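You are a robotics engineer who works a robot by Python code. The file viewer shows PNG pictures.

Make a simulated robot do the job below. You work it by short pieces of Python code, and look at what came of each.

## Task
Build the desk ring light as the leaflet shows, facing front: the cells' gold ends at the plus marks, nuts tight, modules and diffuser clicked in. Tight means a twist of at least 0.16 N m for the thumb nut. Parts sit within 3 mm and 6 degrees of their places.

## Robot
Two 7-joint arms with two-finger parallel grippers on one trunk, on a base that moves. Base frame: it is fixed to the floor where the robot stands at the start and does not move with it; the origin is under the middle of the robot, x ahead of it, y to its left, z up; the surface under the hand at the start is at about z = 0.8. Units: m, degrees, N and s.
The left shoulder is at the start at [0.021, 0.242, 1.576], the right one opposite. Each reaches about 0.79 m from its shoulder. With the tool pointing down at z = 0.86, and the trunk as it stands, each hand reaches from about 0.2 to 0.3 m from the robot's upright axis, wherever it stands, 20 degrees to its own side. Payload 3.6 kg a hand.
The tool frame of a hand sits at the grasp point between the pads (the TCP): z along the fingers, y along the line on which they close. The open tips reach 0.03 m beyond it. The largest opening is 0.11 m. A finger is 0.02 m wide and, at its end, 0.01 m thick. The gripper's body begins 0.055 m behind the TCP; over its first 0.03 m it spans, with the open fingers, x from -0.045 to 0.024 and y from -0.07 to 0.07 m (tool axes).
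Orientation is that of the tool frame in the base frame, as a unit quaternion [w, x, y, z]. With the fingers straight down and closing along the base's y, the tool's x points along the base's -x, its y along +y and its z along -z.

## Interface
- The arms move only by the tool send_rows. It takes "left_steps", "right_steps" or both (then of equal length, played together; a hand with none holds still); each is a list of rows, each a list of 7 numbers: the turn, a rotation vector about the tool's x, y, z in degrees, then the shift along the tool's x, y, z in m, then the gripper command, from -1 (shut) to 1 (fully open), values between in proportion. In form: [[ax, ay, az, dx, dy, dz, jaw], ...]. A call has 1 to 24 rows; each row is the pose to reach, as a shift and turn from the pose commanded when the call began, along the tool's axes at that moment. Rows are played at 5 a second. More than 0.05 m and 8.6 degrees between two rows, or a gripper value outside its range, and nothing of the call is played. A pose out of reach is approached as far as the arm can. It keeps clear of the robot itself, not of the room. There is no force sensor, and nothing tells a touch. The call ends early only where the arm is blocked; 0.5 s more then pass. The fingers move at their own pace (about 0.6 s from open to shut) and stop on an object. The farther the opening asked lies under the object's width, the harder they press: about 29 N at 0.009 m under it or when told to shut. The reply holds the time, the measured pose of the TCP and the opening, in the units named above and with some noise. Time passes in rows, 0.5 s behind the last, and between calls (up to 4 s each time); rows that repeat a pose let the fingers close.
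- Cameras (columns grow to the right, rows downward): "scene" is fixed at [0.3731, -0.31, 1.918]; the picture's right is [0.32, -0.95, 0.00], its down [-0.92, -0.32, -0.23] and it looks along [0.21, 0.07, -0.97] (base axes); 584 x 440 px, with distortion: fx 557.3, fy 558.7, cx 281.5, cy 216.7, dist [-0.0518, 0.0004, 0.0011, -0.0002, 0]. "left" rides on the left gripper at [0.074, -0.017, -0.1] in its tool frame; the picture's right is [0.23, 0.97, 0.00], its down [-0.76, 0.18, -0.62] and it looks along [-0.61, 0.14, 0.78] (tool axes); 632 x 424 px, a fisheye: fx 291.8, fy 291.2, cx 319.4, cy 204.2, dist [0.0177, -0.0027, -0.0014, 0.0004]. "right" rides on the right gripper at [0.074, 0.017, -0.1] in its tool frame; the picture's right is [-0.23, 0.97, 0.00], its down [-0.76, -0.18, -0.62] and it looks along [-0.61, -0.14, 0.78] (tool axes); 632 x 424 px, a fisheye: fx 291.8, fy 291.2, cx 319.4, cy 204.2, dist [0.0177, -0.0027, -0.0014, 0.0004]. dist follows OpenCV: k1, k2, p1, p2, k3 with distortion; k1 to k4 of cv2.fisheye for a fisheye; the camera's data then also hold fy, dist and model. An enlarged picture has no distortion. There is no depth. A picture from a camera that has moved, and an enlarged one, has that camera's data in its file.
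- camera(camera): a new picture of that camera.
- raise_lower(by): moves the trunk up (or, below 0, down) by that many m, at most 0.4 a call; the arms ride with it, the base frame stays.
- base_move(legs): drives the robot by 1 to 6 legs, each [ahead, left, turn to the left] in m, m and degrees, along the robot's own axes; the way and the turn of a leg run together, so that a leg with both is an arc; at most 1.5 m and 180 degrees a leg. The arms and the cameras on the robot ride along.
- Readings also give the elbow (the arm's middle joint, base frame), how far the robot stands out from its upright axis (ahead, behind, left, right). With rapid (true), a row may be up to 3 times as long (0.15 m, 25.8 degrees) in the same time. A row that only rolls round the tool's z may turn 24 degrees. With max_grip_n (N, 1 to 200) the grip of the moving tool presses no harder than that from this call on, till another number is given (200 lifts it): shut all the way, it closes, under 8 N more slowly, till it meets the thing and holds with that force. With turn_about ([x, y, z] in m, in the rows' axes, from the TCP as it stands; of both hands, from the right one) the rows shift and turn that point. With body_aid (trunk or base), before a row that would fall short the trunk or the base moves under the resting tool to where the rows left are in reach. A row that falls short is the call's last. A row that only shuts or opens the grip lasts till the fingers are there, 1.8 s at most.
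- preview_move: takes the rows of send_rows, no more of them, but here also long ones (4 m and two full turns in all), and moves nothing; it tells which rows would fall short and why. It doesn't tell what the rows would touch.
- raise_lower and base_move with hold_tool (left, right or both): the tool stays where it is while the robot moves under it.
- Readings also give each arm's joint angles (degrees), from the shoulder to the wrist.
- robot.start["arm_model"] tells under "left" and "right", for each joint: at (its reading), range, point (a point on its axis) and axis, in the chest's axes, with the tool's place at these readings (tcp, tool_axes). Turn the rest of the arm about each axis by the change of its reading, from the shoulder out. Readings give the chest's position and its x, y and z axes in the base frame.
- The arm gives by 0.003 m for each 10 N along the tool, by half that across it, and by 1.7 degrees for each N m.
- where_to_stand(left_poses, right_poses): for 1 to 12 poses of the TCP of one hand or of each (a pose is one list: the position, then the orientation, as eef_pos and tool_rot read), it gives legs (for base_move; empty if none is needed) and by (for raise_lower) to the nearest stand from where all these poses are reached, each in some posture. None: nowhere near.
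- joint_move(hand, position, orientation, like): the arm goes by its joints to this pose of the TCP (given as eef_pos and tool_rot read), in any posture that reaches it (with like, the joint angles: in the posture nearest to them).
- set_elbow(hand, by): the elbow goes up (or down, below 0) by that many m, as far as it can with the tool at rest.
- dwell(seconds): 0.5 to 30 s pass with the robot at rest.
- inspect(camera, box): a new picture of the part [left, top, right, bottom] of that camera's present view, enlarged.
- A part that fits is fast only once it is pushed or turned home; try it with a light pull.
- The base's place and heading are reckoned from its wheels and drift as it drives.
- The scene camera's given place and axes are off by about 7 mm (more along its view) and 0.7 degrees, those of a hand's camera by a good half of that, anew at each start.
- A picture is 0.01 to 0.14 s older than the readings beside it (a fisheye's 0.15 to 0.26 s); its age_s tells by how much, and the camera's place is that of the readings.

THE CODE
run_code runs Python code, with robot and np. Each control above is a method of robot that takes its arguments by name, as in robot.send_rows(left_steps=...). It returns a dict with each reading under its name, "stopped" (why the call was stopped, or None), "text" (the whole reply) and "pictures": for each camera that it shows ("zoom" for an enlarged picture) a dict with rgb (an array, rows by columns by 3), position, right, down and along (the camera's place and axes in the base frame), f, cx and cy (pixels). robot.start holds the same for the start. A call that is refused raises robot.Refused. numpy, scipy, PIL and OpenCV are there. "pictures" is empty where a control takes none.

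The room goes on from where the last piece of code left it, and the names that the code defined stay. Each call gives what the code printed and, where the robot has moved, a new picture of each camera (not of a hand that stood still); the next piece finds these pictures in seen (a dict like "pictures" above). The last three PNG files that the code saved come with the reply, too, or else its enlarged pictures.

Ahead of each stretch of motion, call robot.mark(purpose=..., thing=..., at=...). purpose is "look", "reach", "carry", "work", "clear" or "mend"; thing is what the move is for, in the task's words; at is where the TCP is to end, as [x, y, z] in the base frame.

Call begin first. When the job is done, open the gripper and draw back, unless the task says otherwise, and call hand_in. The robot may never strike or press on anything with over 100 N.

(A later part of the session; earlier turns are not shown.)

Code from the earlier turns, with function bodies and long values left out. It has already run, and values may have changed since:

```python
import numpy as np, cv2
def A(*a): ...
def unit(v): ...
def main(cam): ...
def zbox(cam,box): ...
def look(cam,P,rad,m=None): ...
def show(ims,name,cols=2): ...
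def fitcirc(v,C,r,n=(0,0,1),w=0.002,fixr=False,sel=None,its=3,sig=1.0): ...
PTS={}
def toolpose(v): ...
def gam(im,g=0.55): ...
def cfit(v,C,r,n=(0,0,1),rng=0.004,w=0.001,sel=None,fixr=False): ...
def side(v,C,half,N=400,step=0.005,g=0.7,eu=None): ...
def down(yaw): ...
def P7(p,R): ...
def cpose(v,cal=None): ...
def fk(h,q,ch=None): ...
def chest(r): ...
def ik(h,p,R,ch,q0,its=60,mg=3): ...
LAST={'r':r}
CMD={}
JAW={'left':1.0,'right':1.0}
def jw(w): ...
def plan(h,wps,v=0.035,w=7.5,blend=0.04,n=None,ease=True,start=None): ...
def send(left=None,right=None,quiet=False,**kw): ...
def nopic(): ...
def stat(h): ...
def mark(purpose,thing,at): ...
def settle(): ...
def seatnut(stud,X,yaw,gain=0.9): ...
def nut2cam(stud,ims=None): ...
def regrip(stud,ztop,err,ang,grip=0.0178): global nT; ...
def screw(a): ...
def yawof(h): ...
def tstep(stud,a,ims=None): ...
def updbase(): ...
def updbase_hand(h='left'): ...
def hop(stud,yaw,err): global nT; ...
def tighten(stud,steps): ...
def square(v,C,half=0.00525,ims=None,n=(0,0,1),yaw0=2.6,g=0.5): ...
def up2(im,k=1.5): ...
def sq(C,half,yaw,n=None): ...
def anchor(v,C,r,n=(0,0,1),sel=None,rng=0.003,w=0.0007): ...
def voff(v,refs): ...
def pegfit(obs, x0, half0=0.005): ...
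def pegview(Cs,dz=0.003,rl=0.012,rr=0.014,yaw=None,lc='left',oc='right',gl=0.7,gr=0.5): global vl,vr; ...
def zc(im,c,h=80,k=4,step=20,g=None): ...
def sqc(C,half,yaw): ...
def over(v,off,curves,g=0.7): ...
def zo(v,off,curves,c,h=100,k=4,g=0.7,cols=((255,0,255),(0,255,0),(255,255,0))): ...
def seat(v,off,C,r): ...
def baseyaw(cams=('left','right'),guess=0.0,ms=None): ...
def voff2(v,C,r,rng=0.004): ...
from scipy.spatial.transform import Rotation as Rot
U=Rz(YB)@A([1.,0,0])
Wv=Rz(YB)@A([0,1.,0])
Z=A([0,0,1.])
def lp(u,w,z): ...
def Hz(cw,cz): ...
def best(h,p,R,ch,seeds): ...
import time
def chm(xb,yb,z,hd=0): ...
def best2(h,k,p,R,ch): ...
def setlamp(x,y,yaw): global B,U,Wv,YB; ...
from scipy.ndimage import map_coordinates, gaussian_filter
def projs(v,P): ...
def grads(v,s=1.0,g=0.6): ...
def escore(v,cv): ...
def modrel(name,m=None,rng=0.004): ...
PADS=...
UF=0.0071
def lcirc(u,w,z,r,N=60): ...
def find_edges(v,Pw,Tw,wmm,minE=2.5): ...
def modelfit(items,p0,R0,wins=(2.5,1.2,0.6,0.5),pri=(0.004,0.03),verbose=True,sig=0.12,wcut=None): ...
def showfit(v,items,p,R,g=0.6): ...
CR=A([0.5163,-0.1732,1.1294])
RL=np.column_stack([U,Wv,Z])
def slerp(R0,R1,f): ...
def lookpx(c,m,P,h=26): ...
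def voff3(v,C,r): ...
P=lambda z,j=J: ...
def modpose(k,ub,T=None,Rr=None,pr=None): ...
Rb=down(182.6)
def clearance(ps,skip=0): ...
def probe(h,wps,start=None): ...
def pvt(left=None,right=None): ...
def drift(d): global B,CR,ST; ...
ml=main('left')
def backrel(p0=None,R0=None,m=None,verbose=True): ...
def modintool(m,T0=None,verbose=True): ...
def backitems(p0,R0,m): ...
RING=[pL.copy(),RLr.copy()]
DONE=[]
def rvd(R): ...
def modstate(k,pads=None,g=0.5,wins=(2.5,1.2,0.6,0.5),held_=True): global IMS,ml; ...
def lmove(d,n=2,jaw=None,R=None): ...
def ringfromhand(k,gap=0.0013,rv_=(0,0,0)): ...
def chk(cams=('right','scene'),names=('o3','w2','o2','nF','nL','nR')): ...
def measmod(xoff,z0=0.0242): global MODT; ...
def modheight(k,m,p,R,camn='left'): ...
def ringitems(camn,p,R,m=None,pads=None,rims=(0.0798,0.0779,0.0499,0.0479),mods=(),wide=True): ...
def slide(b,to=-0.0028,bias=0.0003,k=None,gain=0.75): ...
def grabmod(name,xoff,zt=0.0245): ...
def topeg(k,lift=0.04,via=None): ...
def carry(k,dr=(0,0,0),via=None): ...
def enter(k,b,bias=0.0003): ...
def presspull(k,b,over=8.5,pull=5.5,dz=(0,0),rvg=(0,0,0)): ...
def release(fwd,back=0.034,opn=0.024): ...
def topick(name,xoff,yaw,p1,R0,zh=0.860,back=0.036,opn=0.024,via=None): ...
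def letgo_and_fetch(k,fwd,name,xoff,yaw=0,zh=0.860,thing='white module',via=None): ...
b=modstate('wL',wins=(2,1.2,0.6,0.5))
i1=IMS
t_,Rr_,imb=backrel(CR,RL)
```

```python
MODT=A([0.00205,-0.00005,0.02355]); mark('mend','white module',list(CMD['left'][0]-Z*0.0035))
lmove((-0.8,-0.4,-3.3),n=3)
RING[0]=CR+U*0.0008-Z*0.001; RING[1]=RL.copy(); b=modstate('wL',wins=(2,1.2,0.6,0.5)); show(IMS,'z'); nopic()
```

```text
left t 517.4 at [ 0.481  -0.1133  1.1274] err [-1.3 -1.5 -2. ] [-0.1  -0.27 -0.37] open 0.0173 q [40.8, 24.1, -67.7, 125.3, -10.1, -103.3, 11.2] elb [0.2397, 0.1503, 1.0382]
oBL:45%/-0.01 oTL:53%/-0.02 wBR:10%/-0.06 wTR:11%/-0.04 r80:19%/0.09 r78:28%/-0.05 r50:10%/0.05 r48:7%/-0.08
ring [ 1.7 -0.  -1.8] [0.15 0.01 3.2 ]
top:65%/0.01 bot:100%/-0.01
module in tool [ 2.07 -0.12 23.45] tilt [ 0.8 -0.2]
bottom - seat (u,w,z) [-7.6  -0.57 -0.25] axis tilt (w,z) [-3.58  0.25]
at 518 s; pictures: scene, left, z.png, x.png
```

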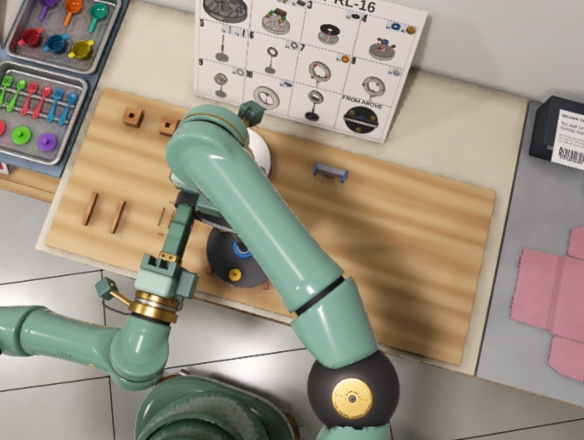

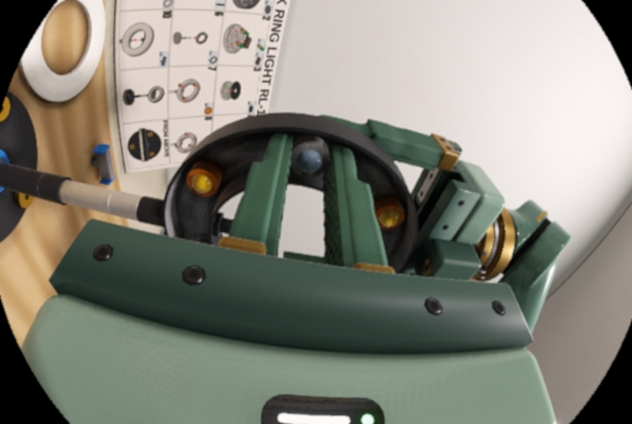

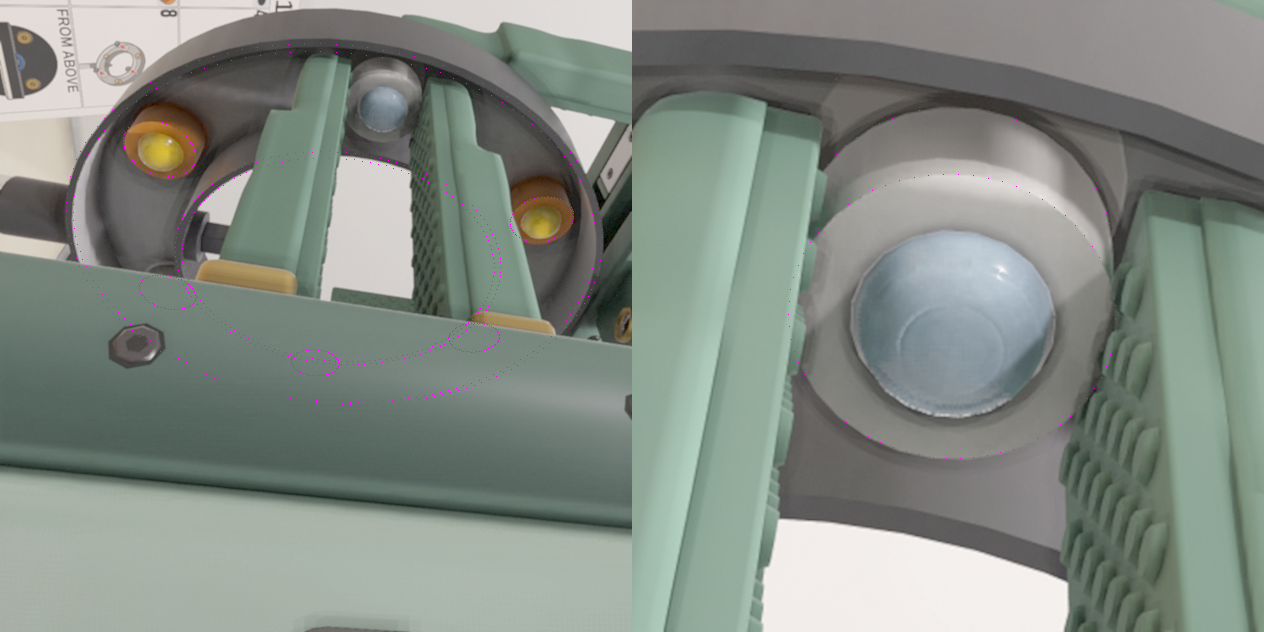

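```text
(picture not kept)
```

```python
def modstate2(k,pads,g=0.5,rp=0.003):
    global ml,IMS
    ml=main('left'); p0,R0=RING
    it,vs=ringitems('left',p0,R0,ml,pads=pads,mods=DONE)
    pt,Rt=toolpose(ml); cp=cpose(ml)[0]
    it2=[]
    for nm,v,Pl,Tl,wm in it:   # leave out what the gripper's body hides
        Q=((p0+Pl@R0.T)-pt)@Rt; c_=Rt.T@(cp-pt); xb=c_[0]+(Q[:,0]-c_[0])*(-0.055-c_[2])/(Q[:,2]-c_[2]); s=xb>0.026
        if s.sum()>5: it2.append((nm,v,Pl[s],Tl[s],wm))
    p,R=modelfit(it2,p0,R0,wins=(2.5,1.5,0.8,0.5),pri=(0.003,rp/6),verbose=False)
    p,R=modelfit(it2,p,R,wins=(0.6,0.5),pri=(0.003,rp*3)); RING[0],RING[1]=p,R
    print('ring',np.round((p-CR)@RL*1e3,1),np.round(rvd(RL.T@R),2)); IMS=[showfit(vs['wide'],it2,p,R,g)]
    T,vm,itm,pm_,Rm_=modintool(ml); IMS.append(showfit(vm,itm,pm_,Rm_,g))
    b=R.T@(pt+Rt@(MODT+[0,0,0.0082])-p)-A([UF,*PADS[k]]); print('bottom - seat (u,w,z)',np.round(b*1e3,2))
    return b
RING[0]=CR+U*0.0008-Z*0.001; RING[1]=RL.copy(); b=modstate2('wL',['oBL','oTL']); show(IMS,'z'); nopic()
```

```text
oBL:93%/0.02 oTL:83%/0.00 r80:90%/-0.02 r78:94%/0.02 r50:32%/-0.01 r48:21%/-0.20
ring [-0.  -0.7 -1.7] [ 0.09 -0.1  -0.2 ]
top:65%/0.01 bot:100%/-0.01
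module in tool [ 2.06 -0.12 23.46] tilt [ 0.8 -0.2]
bottom - seat (u,w,z) [-9.64  0.   -0.21]
at 518 s; pictures: z.png, x.png
```

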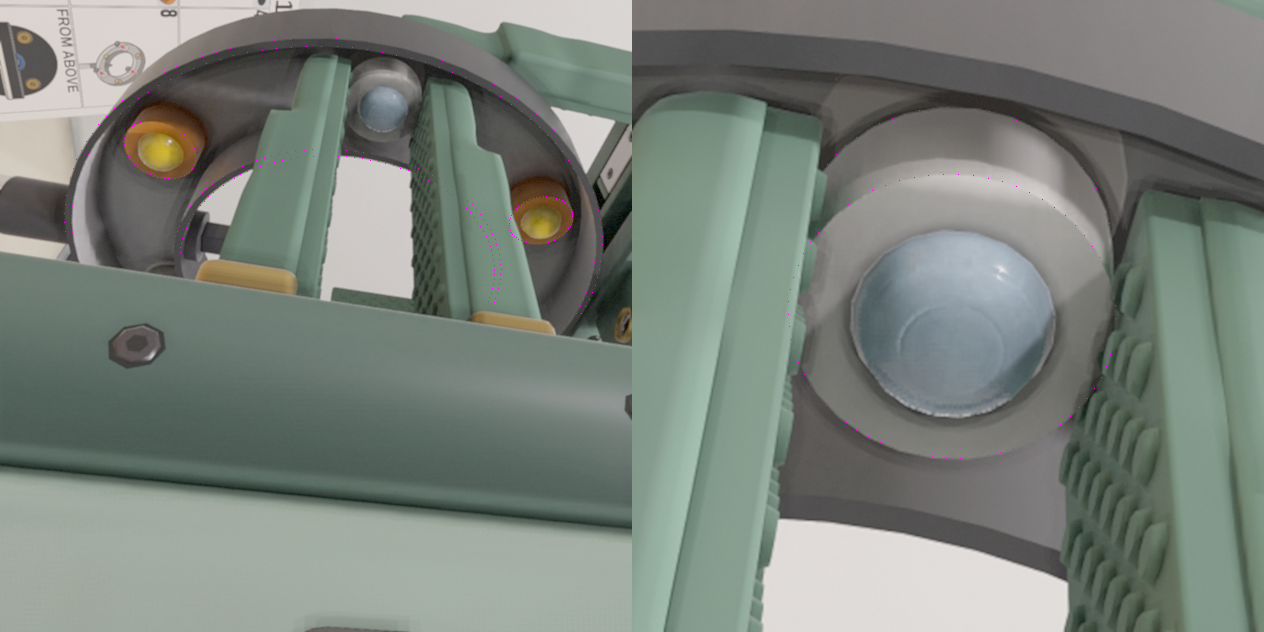

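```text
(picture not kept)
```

```python
mark('work','white module',list(CMD['left'][0]+U*0.009))
slide(b,k='wL',bias=0.0002,gain=0.5); RING[0]=CR+U*0.0008-Z*0.001; RING[1]=RL.copy(); b=modstate2('wL',['oBL','oTL']); show(IMS,'z'); nopic()
```

```text
left t 519.0 at [ 0.4874 -0.1134  1.1268] err [-1.8 -2.  -2.7] [-0.09 -0.21 -0.31] open 0.0173 q [41.5, 24.1, -67.4, 124.1, -10.0, -102.1, 11.2] elb [0.2394, 0.1532, 1.0436]
oBL:31%/0.03 oTL:35%/0.07 r80:14%/0.03 r78:63%/-0.02 r50:10%/0.18 r48:26%/-0.03
ring [-1.1  0.9 -1.1] [-0.13 -0.44 -0.03]
top:69%/0.01 bot:51%/-0.01
module in tool [ 1.96 -0.07 23.66] tilt [ 0.4 -0.2]
bottom - seat (u,w,z) [-2.28 -2.07 -1.43]
at 520 s; pictures: scene, left, z.png, x.png
```

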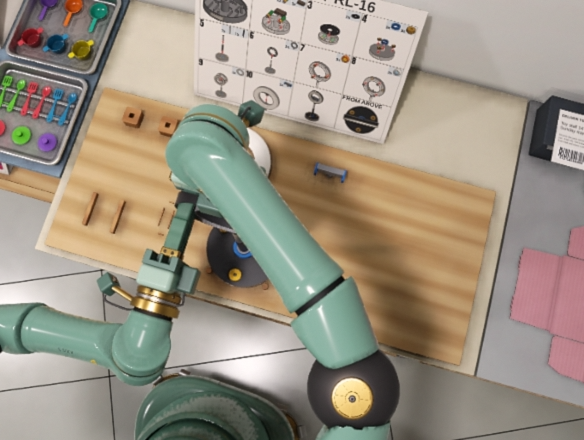

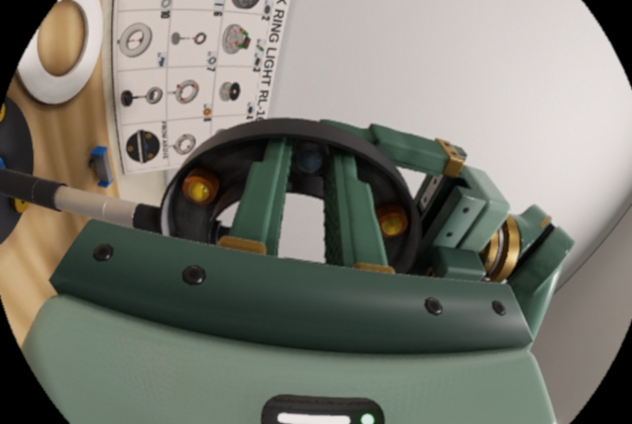

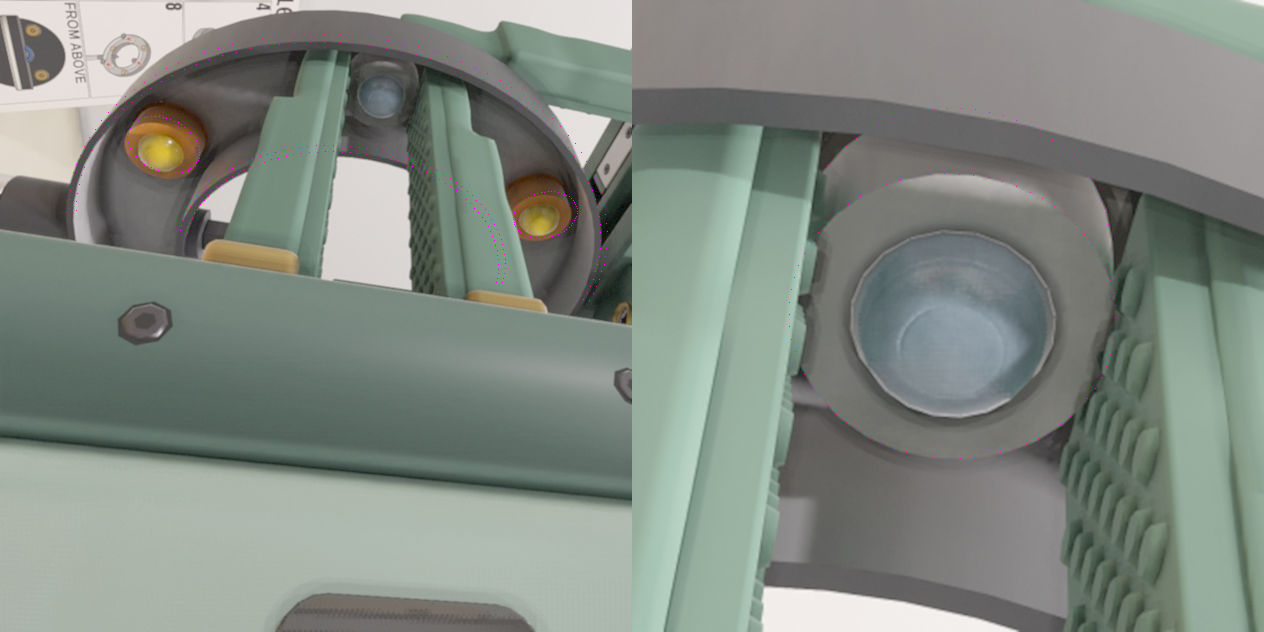

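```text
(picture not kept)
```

```python
from scipy.optimize import minimize
def coarse(items,p0,R0,rng=0.003,rot=0.0,n=150,seed=0):
    """random search on edge strength"""
    rs=np.random.RandomState(seed); sub=[(v,Pl[::3],Tl[::3]) for nm,v,Pl,Tl,wm in items]
    def sc(x):
        R=Rot.from_rotvec(x[3:]).as_matrix()@R0; tot=0
        for v,Pl,Tl in sub:
            P=p0+x[:3]+Pl@R.T; uv=projs(v,P); t=projs(v,P+Tl@R.T*1e-4)-uv; t/=np.linalg.norm(t,axis=1)[:,None]
            if '_g2' not in v:
                s_=max(1.0,0.35e-3*v['f']/np.linalg.norm(P.mean(0)-cpose(v)[0])); im=(v['rgb'].astype(float)/255)**0.6*255
                v['_g2']=(np.stack([gaussian_filter(im[...,c],s_,order=(0,1)) for c in range(3)],-1)*s_,np.stack([gaussian_filter(im[...,c],s_,order=(1,0)) for c in range(3)],-1)*s_)
            gx,gy=v['_g2']; H,W=gx.shape[:2]; i=np.clip(np.round(uv[:,1]).astype(int),0,H-1); j=np.clip(np.round(uv[:,0]).astype(int),0,W-1)
            en=np.linalg.norm(gx[i,j]*t[:,1:2]-gy[i,j]*t[:,0:1],axis=1); et=np.linalg.norm(gx[i,j]*t[:,0:1]+gy[i,j]*t[:,1:2],axis=1)
            tot+=np.clip(en-2*et,0,6).sum()
        return tot
    best_=np.zeros(6); bs=sc(best_); S=A([rng]*3+[rot]*3)
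    for f in (1,0.5,0.25,0.12):
        c=best_.copy()
        for k in range(n if f==1 else n//2):
            x=c+rs.uniform(-1,1,6)*S*f; s=sc(x)
            if s>bs: bs,best_=s,x
    return p0+best_[:3],Rot.from_rotvec(best_[3:]).as_matrix()@R0,bs
def modstate3(k,pads,starts,g=0.5,rot=0.004):
    global ml,IMS
    ml=main('left'); p0,R0=starts[0]
    it,vs=ringitems('left',p0,R0,ml,pads=pads,mods=DONE)
    pt,Rt=toolpose(ml); cp=cpose(ml)[0]; it2=[]
    for nm,v,Pl,Tl,wm in it:
        Q=((p0+Pl@R0.T)-pt)@Rt; c_=Rt.T@(cp-pt); xb=c_[0]+(Q[:,0]-c_[0])*(-0.055-c_[2])/(Q[:,2]-c_[2]); s=xb>0.026
        if s.sum()>5: it2.append((nm,v,Pl[s],Tl[s],wm))
    c=[coarse(it2,a,b_,0.0025,rot,n=200) for a,b_ in starts]; print([round(x[2]) for x in c]); p,R,_=max(c,key=lambda x:x[2])
    p,R=modelfit(it2,p,R,wins=(0.8,0.6,0.5,0.4),pri=(0.003,0.01)); RING[0],RING[1]=p,R
    print('ring',np.round((p-CR)@RL*1e3,1),np.round(rvd(RL.T@R),2)); IMS=[showfit(vs['wide'],it2,p,R,g)]
    T,vm,itm,pm_,Rm_=modintool(ml); IMS.append(showfit(vm,itm,pm_,Rm_,g))
    b=R.T@(pt+Rt@(MODT+[0,0,0.0082])-p)-A([UF,*PADS[k]]); print('bottom - seat (u,w,z)',np.round(b*1e3,2))
    return b
ringfromhand('wL',0.0028,(0.1,-0.1,-0.2)); t=time.time()
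b=modstate3('wL',['oBL','oTL'],[tuple(RING),(CR+U*0.0008-Z*0.001,RL)]); print(time.time()-t); show(IMS,'z'); nopic()
```

```text
[551, 545]
oBL:93%/0.02 oTL:80%/-0.00 r80:95%/-0.01 r78:89%/0.01 r50:31%/-0.04 r48:33%/-0.18
ring [-0.8 -1.1 -2.1] [-0.09 -0.01 -0.11]
top:69%/0.00 bot:51%/-0.01
module in tool [ 1.96 -0.06 23.67] tilt [ 0.4 -0.4]
bottom - seat (u,w,z) [-2.59 -0.02 -0.43]
11.176817417144775
at 520 s; pictures: z.png, x.png
```

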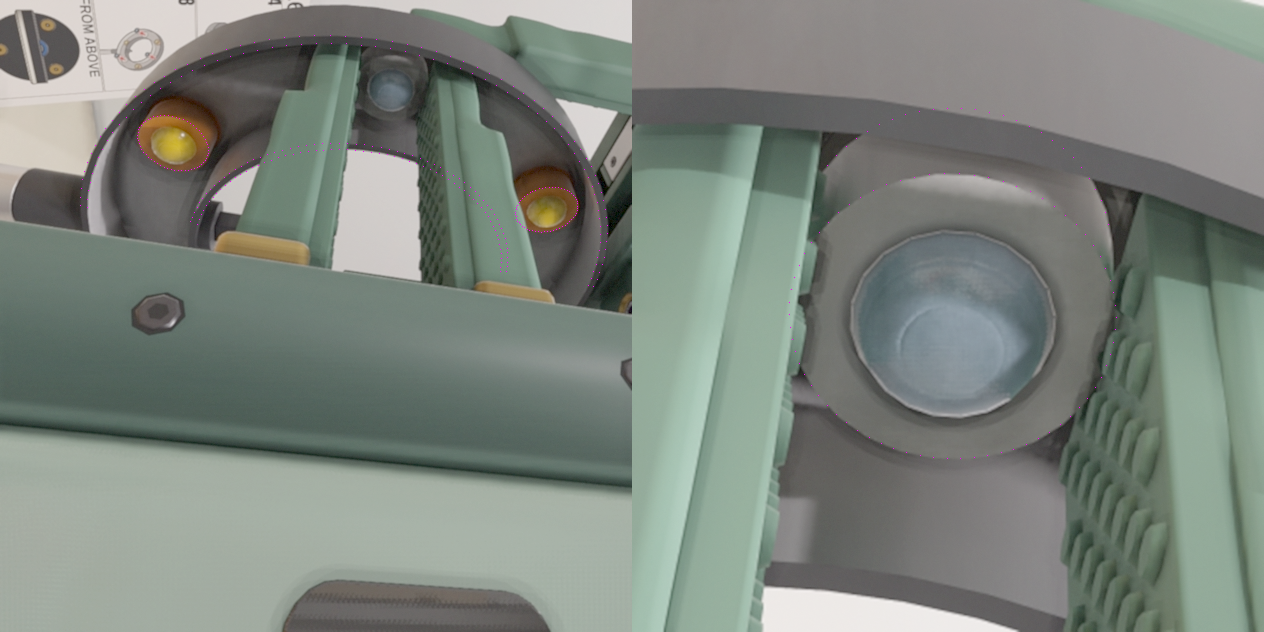

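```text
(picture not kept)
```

```python
k='wL'; over,pull=9.5,5.0; p0,R0=CMD['left']; J=JAW['left']; D=-1.0-b[0]*1e3+over; u0=(RING[0]+RING[1]@A([0,*PADS[k]])-CR)@U
send([(p0+RL@A([D*f,0,0.3])*1e-3,R0,J) for f in (0.3,0.6,0.85,1,1)]); settle(); stat('right')
ringfromhand(k,0.0011,(0,-0.7,-1.5)); b1=modstate3(k,['oBL','oTL'],[tuple(RING)],rot=0.012); im=IMS[1]; rv1=rvd(RL.T@RING[1]); u1=(RING[0]+RING[1]@A([0,*PADS[k]])-CR)@U
assert b1[0]>-0.0019
p1=CMD['left'][0]; send([(p1-U*(over+pull)*1e-3*f,R0,J) for f in (0.35,0.7,0.9,1)]); settle()
ringfromhand(k,0.0011,rv1); b2=modstate3(k,['oBL','oTL'],[tuple(RING)],rot=0.012); u2=(RING[0]+RING[1]@A([0,*PADS[k]])-CR)@U
print('peg u: free %.1f pressed %.1f pulled %.1f; gap changed %.2f mm'%(u0*1e3,u1*1e3,u2*1e3,(b2[0]-b1[0])*1e3))
show([im,IMS[1],IMS[0]],'z',3); nopic()
```

```text
left t 520.6 at [ 0.4939 -0.1117  1.1291] err [-6.4 -0.8 -0.8] [-0.11 -0.38 -0.36] open 0.0173 q [42.1, 24.1, -67.1, 123.0, -9.8, -101.0, 11.2] elb [0.2426, 0.1501, 1.0472]
right t 521.1 at [ 0.5419 -0.1643  1.1605] err [ 3.5 -3.6  0.7] [ 0.17  0.1  -1.6 ] open 0.1095 q [105.5, -4.0, -94.4, 51.5, 139.1, -113.2, -89.2] elb [0.3526, -0.383, 1.3308]
[542]
oBL:96%/0.01 oTL:80%/0.01 r80:93%/-0.02 r78:87%/0.01 r50:37%/-0.01 r48:35%/-0.18
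ring [2.5 0.4 0. ] [-0.3  -0.91 -1.84]
top:61%/0.01 bot:29%/-0.01
module in tool [ 1.98 -0.07 23.57] tilt [-0.8  0.2]
bottom - seat (u,w,z) [-1.    0.29 -0.02]
left t 522.4 at [ 0.4847 -0.1118  1.1287] err [-1.1 -0.3 -1.2] [-0.08 -0.4  -0.26] open 0.0173 q [41.5, 24.2, -67.9, 124.9, -9.8, -103.2, 11.6] elb [0.2381, 0.1519, 1.0448]
[526]
oBL:96%/0.00 oTL:80%/0.02 r80:90%/-0.02 r78:89%/0.00 r50:36%/0.04 r48:35%/-0.18
ring [-6.4  0.7 -0.9] [ 0.05 -1.22 -1.47]
top:62%/0.00 bot:29%/-0.01
module in tool [ 1.96 -0.06 23.6 ] tilt [-0.8  0.2]
bottom - seat (u,w,z) [-1.01  0.3  -0.01]
peg u: free -0.7 pressed 4.6 pulled -4.8; gap changed -0.01 mm
at 523 s; pictures: scene, left, z.png, x.png
```

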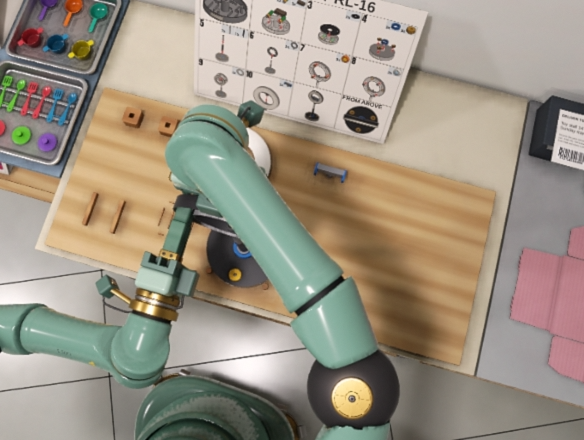

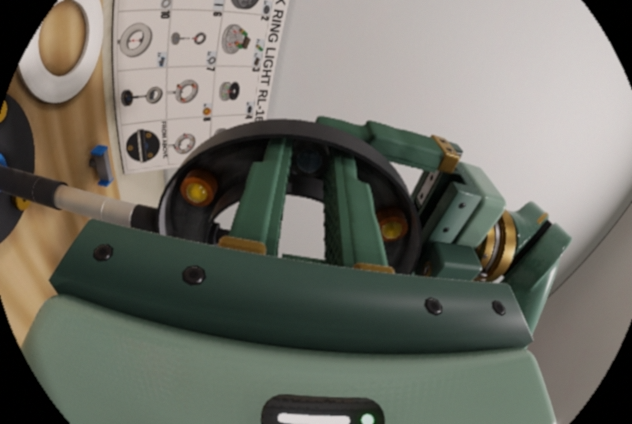

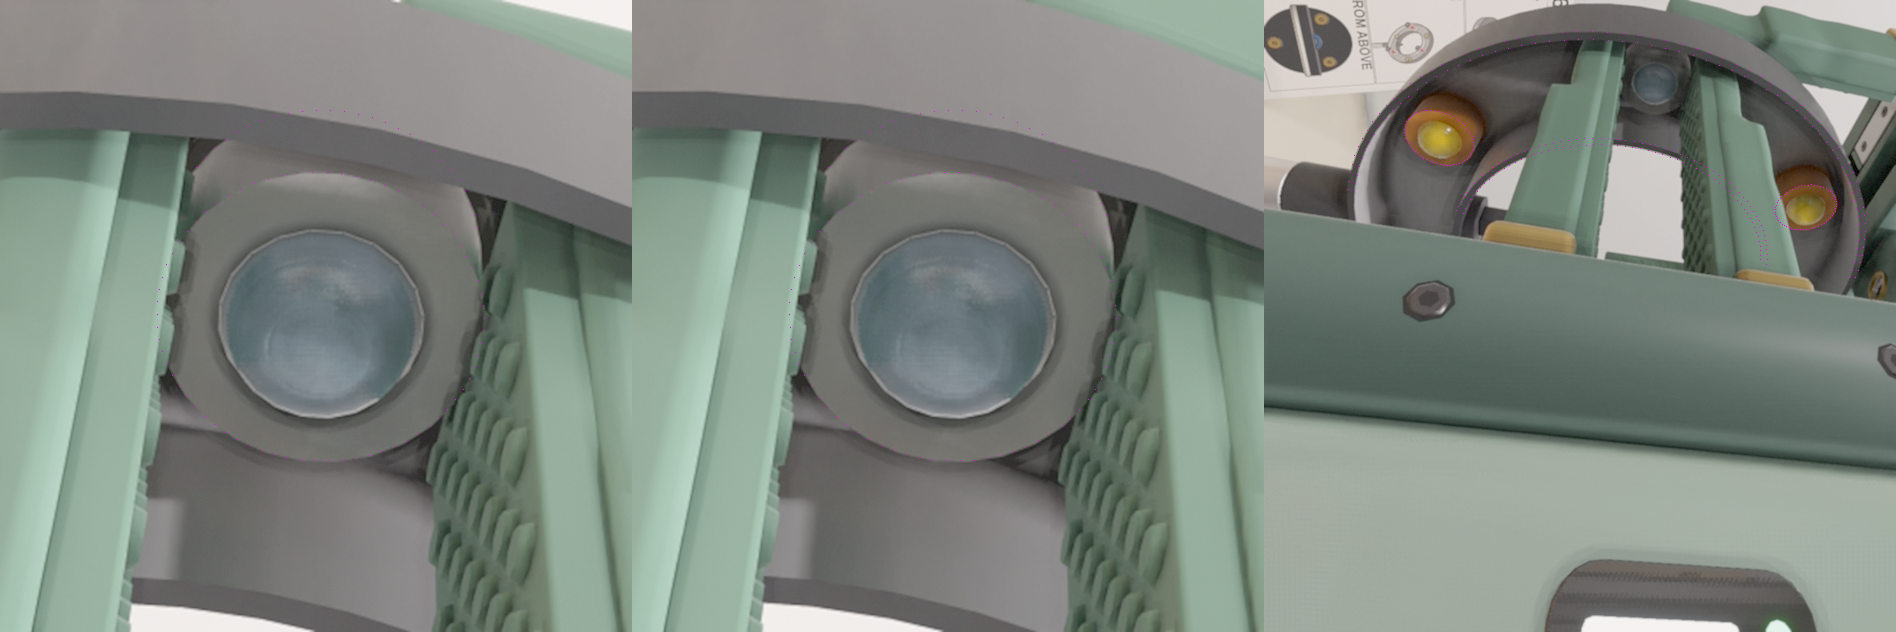

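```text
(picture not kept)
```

```python
ml=main('left'); mr=main('right'); D0=PTS['diffO']
v1=look('left',D0,0.095,ml); v2=look('left',D0+[-0.07,0,-0.004],0.035,ml)
v3=zbox('left',[120,15,170,65]); v4=zbox('left',[120,65,170,115]); v5=zbox('left',[165,15,215,65]); v6=look('right',D0,0.095,mr)
show([v1['rgb'],v2['rgb'],v6['rgb'],np.rot90(v3['rgb'],1),np.rot90(v4['rgb'],1),np.rot90(v5['rgb'],1)],'z',3); nopic()
```

```text
at 523 s; pictures: z.png, x.png
```

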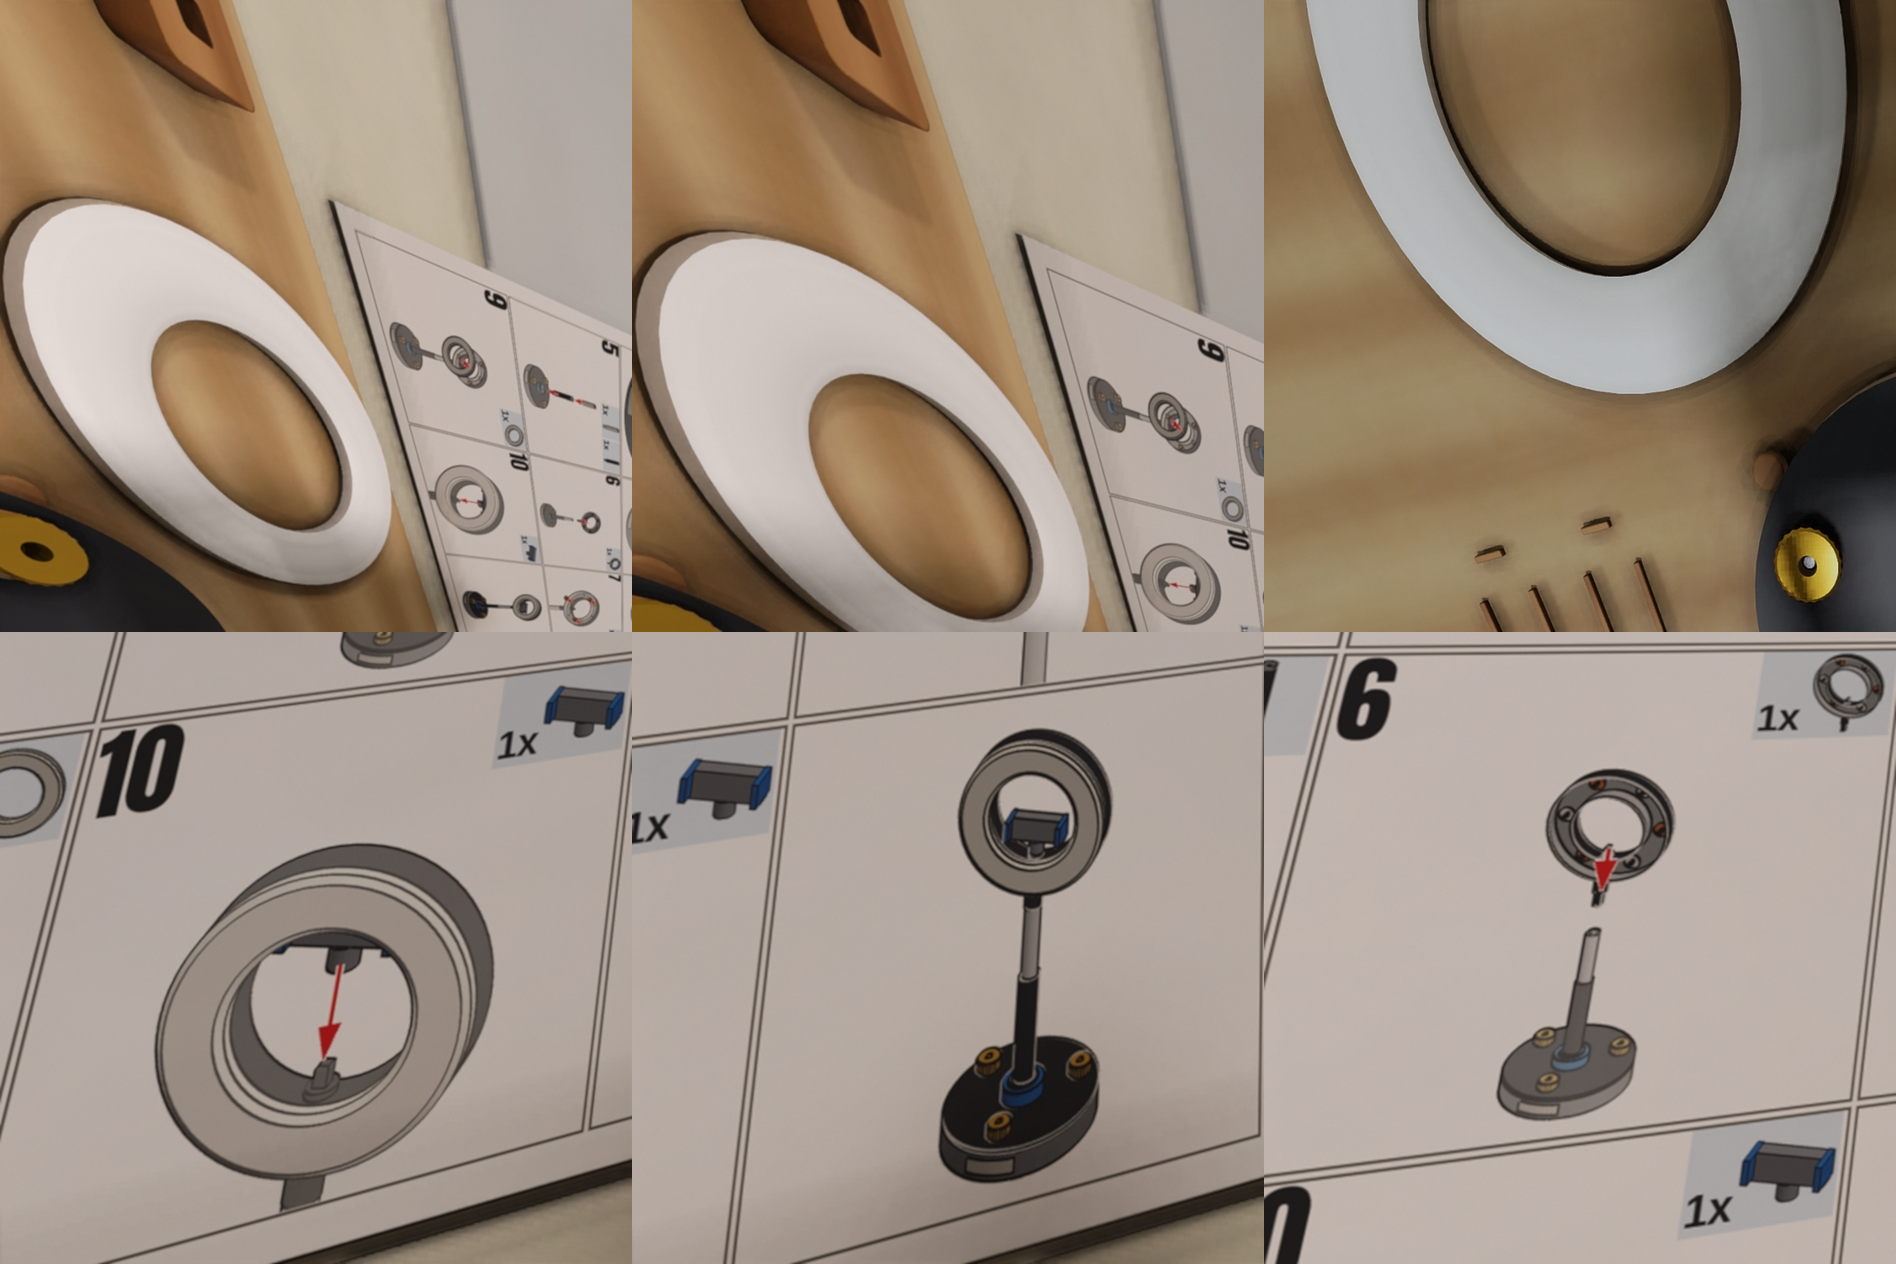

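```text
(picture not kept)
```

```python
def armclear(h,pts,ring=True):
    """least distance from the upper arm's and forearm's axes to the lamp"""
    seg=np.vstack([np.linspace(pts[3],pts[4],6),np.linspace(pts[4],pts[5],12),np.linspace(pts[2],pts[3],6)])
    L=(seg-CR)@RL; rr_=np.hypot(L[:,1],L[:,2]); d=np.hypot(np.maximum(np.abs(L[:,0])-0.015,0),np.maximum(rr_-0.08,0))
    return d.min()
Dc=A([D0[0],D0[1],0.849])
for xb,yb,z in [(0.105,-0.125,1.22),(0.105,-0.09,1.21),(0.105,-0.16,1.22),(0.10,-0.11,1.19)]:
    ch=chm(xb,yb,z); s='%.3f %.3f %.2f:'%(xb,yb,z)
    for sd in ([64,4,-30,30,54,-89,33],[63,36,-69,44,97,-86,31],[80,20,-100,40,110,-80,50]):
        q,err,pts=ik('left',Dc,down(2.6),ch,sd,its=80); s+=' | err %.4f q4 %d elb %s clear %.3f'%(err,q[3],np.round(pts[3],2),armclear('left',pts))
    b_=best2('right','back',lp(0.029,0,0.035),Rb,ch); print(s,'| back',None if b_ is None else round(b_[0]))
```

```text
0.105 -0.125 1.22: | err 0.0001 q4 42 elb [0.42 0.04 1.05] clear 0.106 | err 0.0001 q4 42 elb [0.46 0.09 1.1 ] clear 0.122 | err 0.0001 q4 42 elb [0.47 0.09 1.13] clear 0.121 | back 15
0.105 -0.090 1.21: | err 0.0000 q4 36 elb [0.43 0.06 1.06] clear 0.109 | err 0.0000 q4 36 elb [0.46 0.09 1.1 ] clear 0.123 | err 0.0000 q4 36 elb [0.47 0.09 1.12] clear 0.122 | back 13
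0.105 -0.160 1.22: | err 0.0000 q4 49 elb [0.42 0.03 1.04] clear 0.105 | err 0.0000 q4 49 elb [0.46 0.09 1.09] clear 0.123 | err 0.0000 q4 49 elb [0.47 0.09 1.14] clear 0.122 | back 16
0.100 -0.110 1.19: | err 0.0000 q4 46 elb [0.43 0.05 1.02] clear 0.114 | err 0.0000 q4 46 elb [0.47 0.1  1.08] clear 0.130 | err 0.0002 q4 46 elb [0.48 0.1  1.12] clear 0.129 | back 10
at 523 s; pictures: none, as the robot has not moved
```

```python
rel,p1,R0=release(0.0045); J0=JAW['left']
q=p1-U*0.036; Rp=down(2.6); JAW['left']=jw(0.024)
ps=plan('left',[(q,R0,jw(0.024),0.6),(q-U*0.012+Wv*0.05,slerp(R0,Rp,0.1),None),(A([0.47,0.0,1.06]),slerp(R0,Rp,0.6),jw(0.04)),(A([0.53,0.03,0.97]),Rp,jw(0.06))],blend=0.015,start=(p1,R0),w=8.2,v=0.04); JAW['left']=J0
pr0,Rr=CMD['right']; pr=[(pr0+RL@A([0.008,-0.007,0.004])*np.clip((i-1)/4,0,1),Rr,JAW['right']) for i in range(len(ps))]
t_=pvt((rel+ps)[:24]); cl=clearance(ps); print(len(ps),cl,t_[:200]); assert 'every row is in reach' in t_ and min(cl[2:])>=12
mark('clear','white module',list(q)); send(rel); DONE.append('wL')
mark('reach','diffuser',[D0[0],D0[1],0.849]); send(ps,pr)
r0=LAST['r']
r=robot.base_move(legs=[[0.09,0.02,0]],hold_tool='right'); print(r['text'][:700]); LAST['r']=r
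```

```text
18 [0, 14, 25, 42, 49, 58, 67, 66, 59, 55, 47, 37, 31, 40, 54, 72, 85, 89] every row is in reach
left t 523.9 at [ 0.488  -0.1118  1.128 ] err [-2.3 -0.4 -1.9] [-0.08 -0.24 -0.24] open 0.0237 q [41.9, 24.2, -67.5, 124.3, -9.3, -102.6, 11.4] elb [0.2383, 0.1531, 1.0454]
left t 529.1 at [0.5301 0.0299 0.9681] err [ 0.1 -0.1 -1.9] [-0.08 -0.16 -0.12] open 0.0598 q [44.0, -16.6, 17.9, 82.2, 39.5, -155.0, 52.7] elb [0.2649, -0.0324, 1.0588]
right t 529.1 at [ 0.5478 -0.1704  1.1627] err [ 1.  -3.  -1.1] [ 0.29  0.39 -0.28] open 0.1095 q [105.4, -4.0, -93.8, 49.5, 139.5, -114.6, -91.6] elb [0.3525, -0.3878, 1.3326]
t: 531.6
left_eef_pos: [0.6173, 0.0489, 0.9692]
left_tool_rot: [0.001, -0.022, 1.0, 0.0]
left_opening: 0.0598
left_joint angles: [44.0, -16.6, 18.0, 82.3, 39.5, -155.1, 52.7]
left_elbow: [0.3507, -0.0129, 1.0582]
right_eef_pos: [0.5453, -0.1731, 1.164]
right_tool_rot: [-0.003, 1.0, 0.023, -0.002]
right_opening: 0.1095
right_joint angles: [109.1, 10.0, -94.5, 85.0, 139.5, -108.4, -74.0]
right_elbow: [0.4431, -0.4417, 1.3512]
trunk travel left (down, up): [-0.389, 0.374]
robot x, y, heading: [0.0907, -0.1729, -0.9]
stands out: [0.585, 0.318, 0.308, 0.328]
chest position: [0.1185, -0.1716, 1.2745]
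chest axes: [[0.9968, -0.0066, -0.08], [0.0066, 1.0, 0.0003], [0.08, -0.0008, 0.9968]]
at 532 s; pictures: scene, right, left
```

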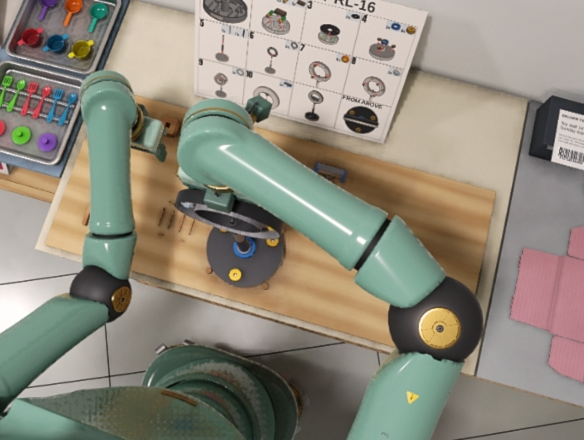

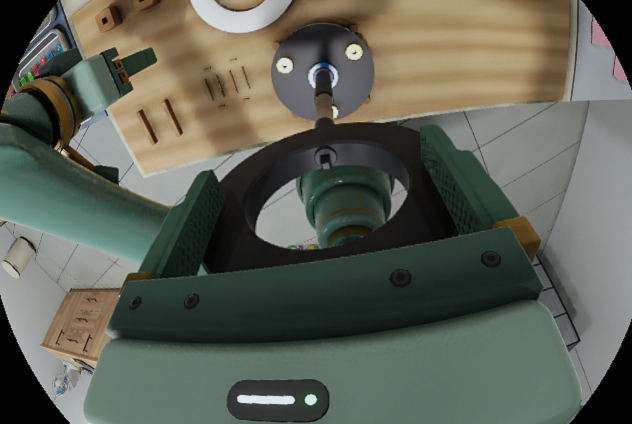

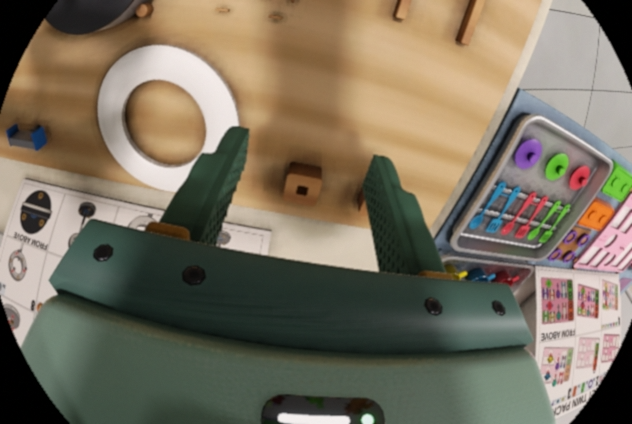

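```python
settle(); r=LAST['r']; ch=chest(r); q0=A(r['left_joint angles'])
Tg=A([0.645,0.0,0.965]); Rg=down(2.6)
for sd in ([63,36,-69,60,97,-86,45],[70,25,-80,70,100,-90,60],[80,20,-100,60,110,-80,60]):
    q1,err,pts=ik('left',Tg,Rg,ch,sd,its=80); print(np.round(q1),round(err,4),'elb',np.round(pts[3],3))
    s=''
    for f in np.linspace(0,1,7):
        p_,R_,pts,_=fk('left',q0+(q1-q0)*f,ch); s+='\n   %s arm %.3f hand %d'%(np.round(p_,3),armclear('left',pts),clearance([(p_,R_,jw(0.06))])[0])
    print(s)
```

```text
[  74.   26.  -76.   70.  105. -106.   80.] 0.0 elb [0.417 0.178 1.176]

   [0.616 0.051 0.969] arm 0.111 hand 127
   [0.669 0.011 1.028] arm 0.107 hand 117
   [ 0.692 -0.032  1.062] arm 0.105 hand 96
   [ 0.693 -0.063  1.064] arm 0.106 hand 80
   [ 0.682 -0.07   1.042] arm 0.110 hand 72
   [ 0.666 -0.048  1.005] arm 0.121 hand 80
   [0.645 0.    0.965] arm 0.148 hand 111
[  77.   26.  -83.   70.  107. -102.   79.] 0.0 elb [0.421 0.18  1.191]

   [0.616 0.051 0.969] arm 0.111 hand 127
   [0.673 0.005 1.035] arm 0.105 hand 115
   [ 0.695 -0.044  1.072] arm 0.102 hand 90
   [ 0.694 -0.078  1.073] arm 0.102 hand 73
   [ 0.681 -0.084  1.047] arm 0.105 hand 64
   [ 0.665 -0.056  1.006] arm 0.117 hand 75
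   [0.645 0.    0.965] arm 0.149 hand 111
[  88.   26. -102.   70.  115.  -88.   74.] 0.0 elb [0.431 0.178 1.234]

   [0.616 0.051 0.969] arm 0.111 hand 127
   [ 0.682 -0.017  1.054] arm 0.096 hand 102
   [ 0.698 -0.087  1.099] arm 0.089 hand 72
   [ 0.687 -0.13   1.094] arm 0.086 hand 56
   [ 0.671 -0.129  1.055] arm 0.086 hand 44
   [ 0.657 -0.082  1.006] arm 0.103 hand 58
   [0.645 0.    0.965] arm 0.149 hand 111
at 532 s; pictures: scene
```

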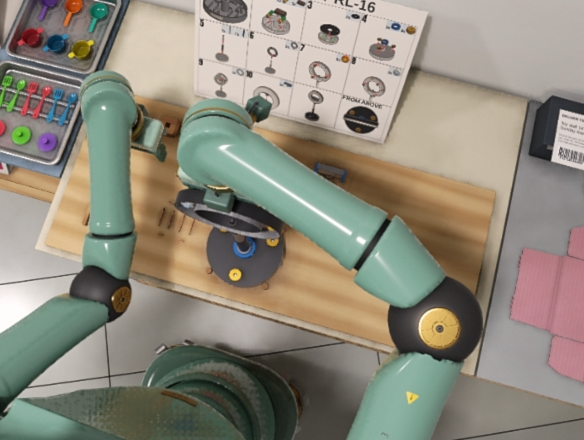

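```python
q1,err,pts=ik('left',Tg,Rg,ch,[63,36,-69,60,97,-86,45],its=80); P_=[float(x) for x in P7(Tg,Rg)]
mark('reach','diffuser',[D0[0],D0[1],0.849])
r=robot.joint_move(hand='left',position=P_[:3],orientation=P_[3:],like=[float(x) for x in q1]); LAST['r']=r; CMD['left']=(Tg.copy(),Rg.copy()); stat('left'); print(r['stopped'])
z0=r['chest position'][2]
r=robot.raise_lower(by=-0.05,hold_tool='right'); LAST['r']=r; print(r['stopped'],r['chest position']); CMD['left']=(Tg+[0,0,r['chest position'][2]-z0],Rg.copy())
settle(); stat('left'); stat('right')
ml=main('left'); v=look('left',D0,0.09,ml); print(cfit(v,D0,0.0799,rng=0.006,w=0.001),cfit(v,D0,0.048,rng=0.006,w=0.001))
chk(('left','right'),('nF','nL','nR')); show([v['rgb']],'z'); nopic()
```

```text
left t 534.9 at [0.6442 0.0001 0.9666] err [-0.8  0.1  1.6] [-0.01 -0.25  0.25] open 0.0598 q [73.4, 25.9, -76.1, 71.0, 104.3, -106.2, 80.0] elb [0.4194, 0.1783, 1.1763]
None
None [0.1316, -0.1728, 1.2266]
left t 536.9 at [ 0.6447 -0.0006  0.9158] err [-0.3 -0.6  0.4] [-0.03 -0.19  0.13] open 0.0598 q [75.1, 27.8, -76.6, 75.2, 104.7, -106.5, 82.4] elb [0.4246, 0.188, 1.1261]
right t 536.9 at [ 0.5451 -0.1709  1.165 ] err [-1.7 -3.5  1.2] [ 0.28  0.31 -0.27] open 0.1095 q [117.1, 10.1, -93.2, 84.8, 147.3, -112.6, -71.6] elb [0.4402, -0.4388, 1.3302]
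Traceback (most recent call last):
  File "code228", line 8, in <module>
    ml=main('left'); v=look('left',D0,0.09,ml); print(cfit(v,D0,0.0799,rng=0.006,w=0.001),cfit(v,D0,0.048,rng=0.006,w=0.001))
                                                      ~~~~^^^^^^^^^^^^^^^^^^^^^^^^^^^^^^^
  File "code222", line 5, in coarse
    rs=np.random.RandomState(seed); sub=[(v,Pl[::3],Tl[::3]) for nm,v,Pl,Tl,wm in items]
                                                                 ^^^^^^^^^^^^^
ValueError: not enough values to unpack (expected 5, got 3)
at 537 s; pictures: scene, left, 3138_zoom.png
```

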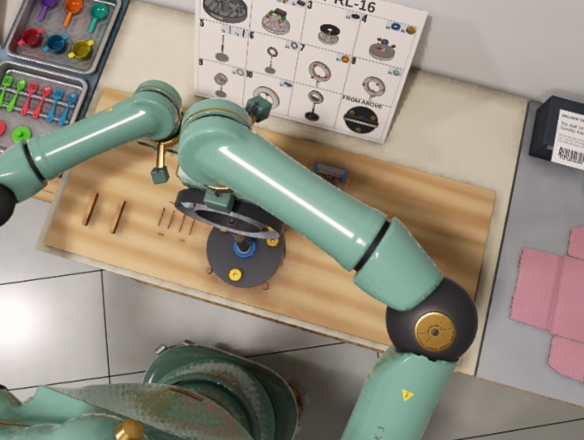

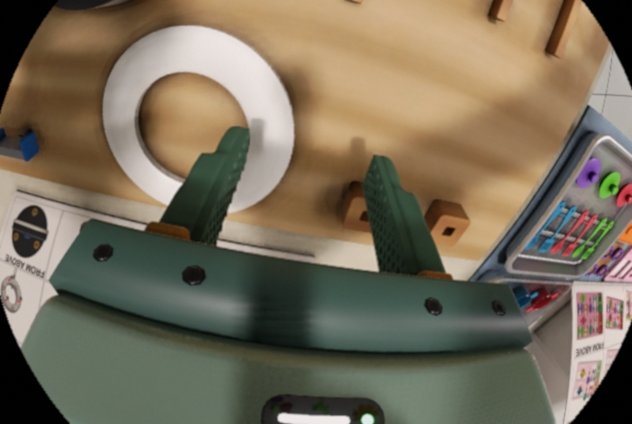

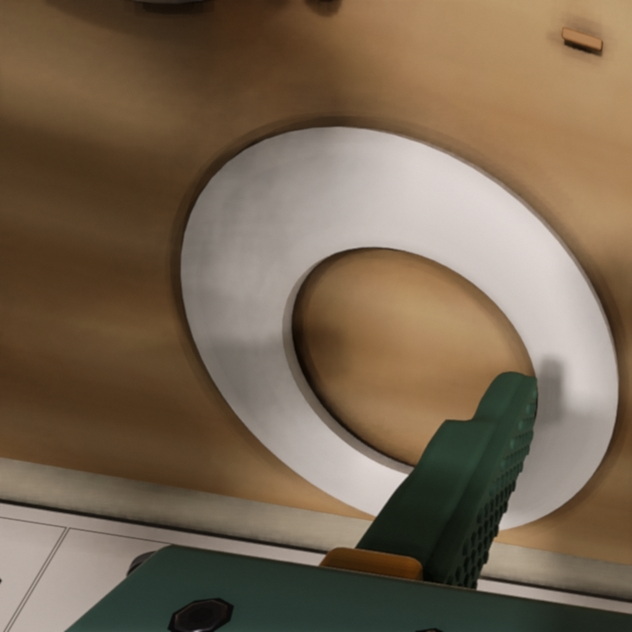

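```python
coarse6=coarse
def cfit(v,C,r,n=(0,0,1),rng=0.004,w=0.001,sel=None,fixr=False):
    C=A(C,float) if False else np.array(C,float); n=unit(np.array(n,float)); e1=unit(np.cross(n,[0.3,0.5,0.81]) ); e2=np.cross(n,e1)
    a=np.linspace(0,2*np.pi,48,endpoint=False); Pc=np.outer(np.cos(a),e1)+np.outer(np.sin(a),e2); Tc=np.outer(-np.sin(a),e1)+np.outer(np.cos(a),e2)
    uv0=projs(v,C+r*Pc); t=projs(v,C+r*Pc+Tc*1e-4)-uv0; t/=np.linalg.norm(t,axis=1)[:,None]
    J1=(projs(v,C+r*Pc+e1*1e-3)-uv0)/1e-3; J2=(projs(v,C+r*Pc+e2*1e-3)-uv0)/1e-3
    st=max(w/2,rng/14); s_=max(1.0,0.6*st*np.linalg.norm(J1,axis=1).mean()); im=(v['rgb'].astype(float)/255)**0.6*255
    gx=np.stack([gaussian_filter(im[...,c],s_,order=(0,1)) for c in range(3)],-1)*s_; gy=np.stack([gaussian_filter(im[...,c],s_,order=(1,0)) for c in range(3)],-1)*s_
    H,W=gx.shape[:2]; g=np.arange(-rng,rng+1e-9,st); bs=-1
    for x in g:
        for y in g:
            uv=uv0+J1*x+J2*y; i=np.clip(np.round(uv[:,1]).astype(int),0,H-1); j=np.clip(np.round(uv[:,0]).astype(int),0,W-1)
            en=np.linalg.norm(gx[i,j]*t[:,1:2]-gy[i,j]*t[:,0:1],axis=1); et=np.linalg.norm(gx[i,j]*t[:,0:1]+gy[i,j]*t[:,1:2],axis=1)
            s=np.sqrt(np.clip(en-1.5*et,0,12)).sum()
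            if s>bs: bs,bc=s,C+e1*x+e2*y
    return fitcirc(v,bc,r,n,w=w,fixr=fixr,sel=sel)
print(cfit(v,D0,0.0799,rng=0.006,w=0.001),cfit(v,D0,0.048,rng=0.006,w=0.001))
chk(('left','right'),('nF','nL','nR'))
vv=look('left',D0+[0.01,-0.047,-0.004],0.02,ml); show([gam(vv['rgb'],0.8),side(vv,D0+[0.015,-0.0456,-0.004],0.012,N=600,step=0.002,eu=None)],'z'); nopic()
```

```text
(array([ 0.6819, -0.086 ,  0.8235]), np.float64(0.07978803776138928), np.float64(0.9166666666666666), 0.131023812042126) (array([ 0.6819, -0.086 ,  0.8235]), np.float64(0.047740884056939555), np.float64(0.8583333333333333), 0.1184242282978883)
left
right | nL [2.1 2.2] | nR [-0.1  2.2]
at 537 s; pictures: z.png, x.png
```

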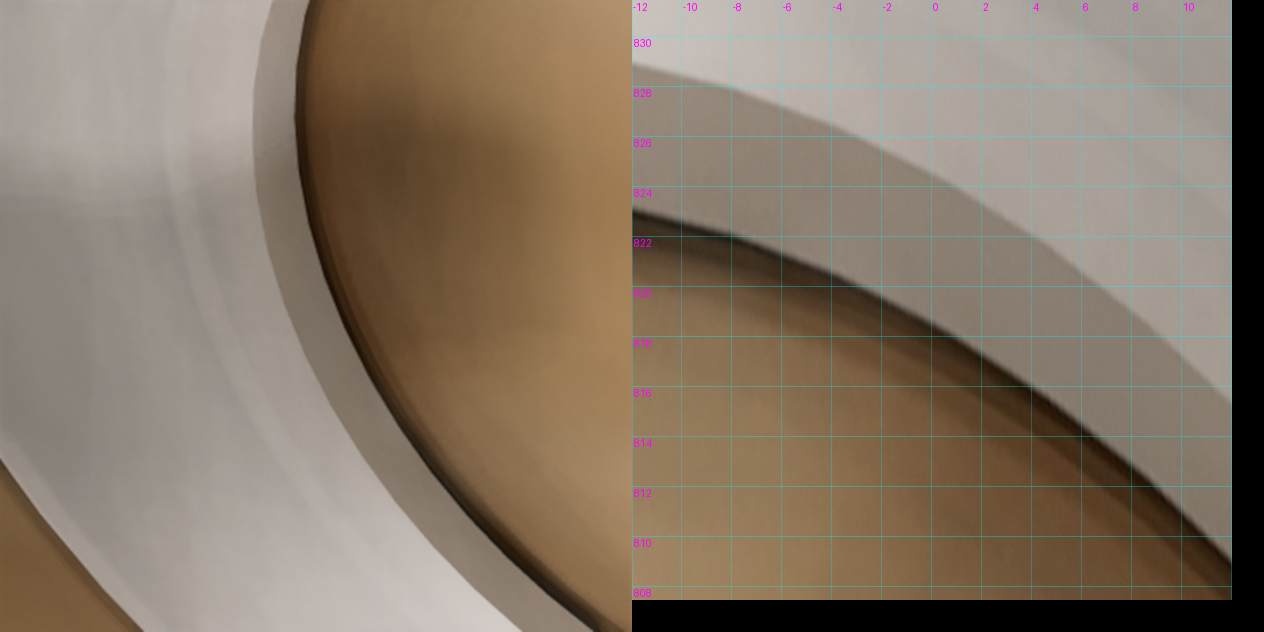

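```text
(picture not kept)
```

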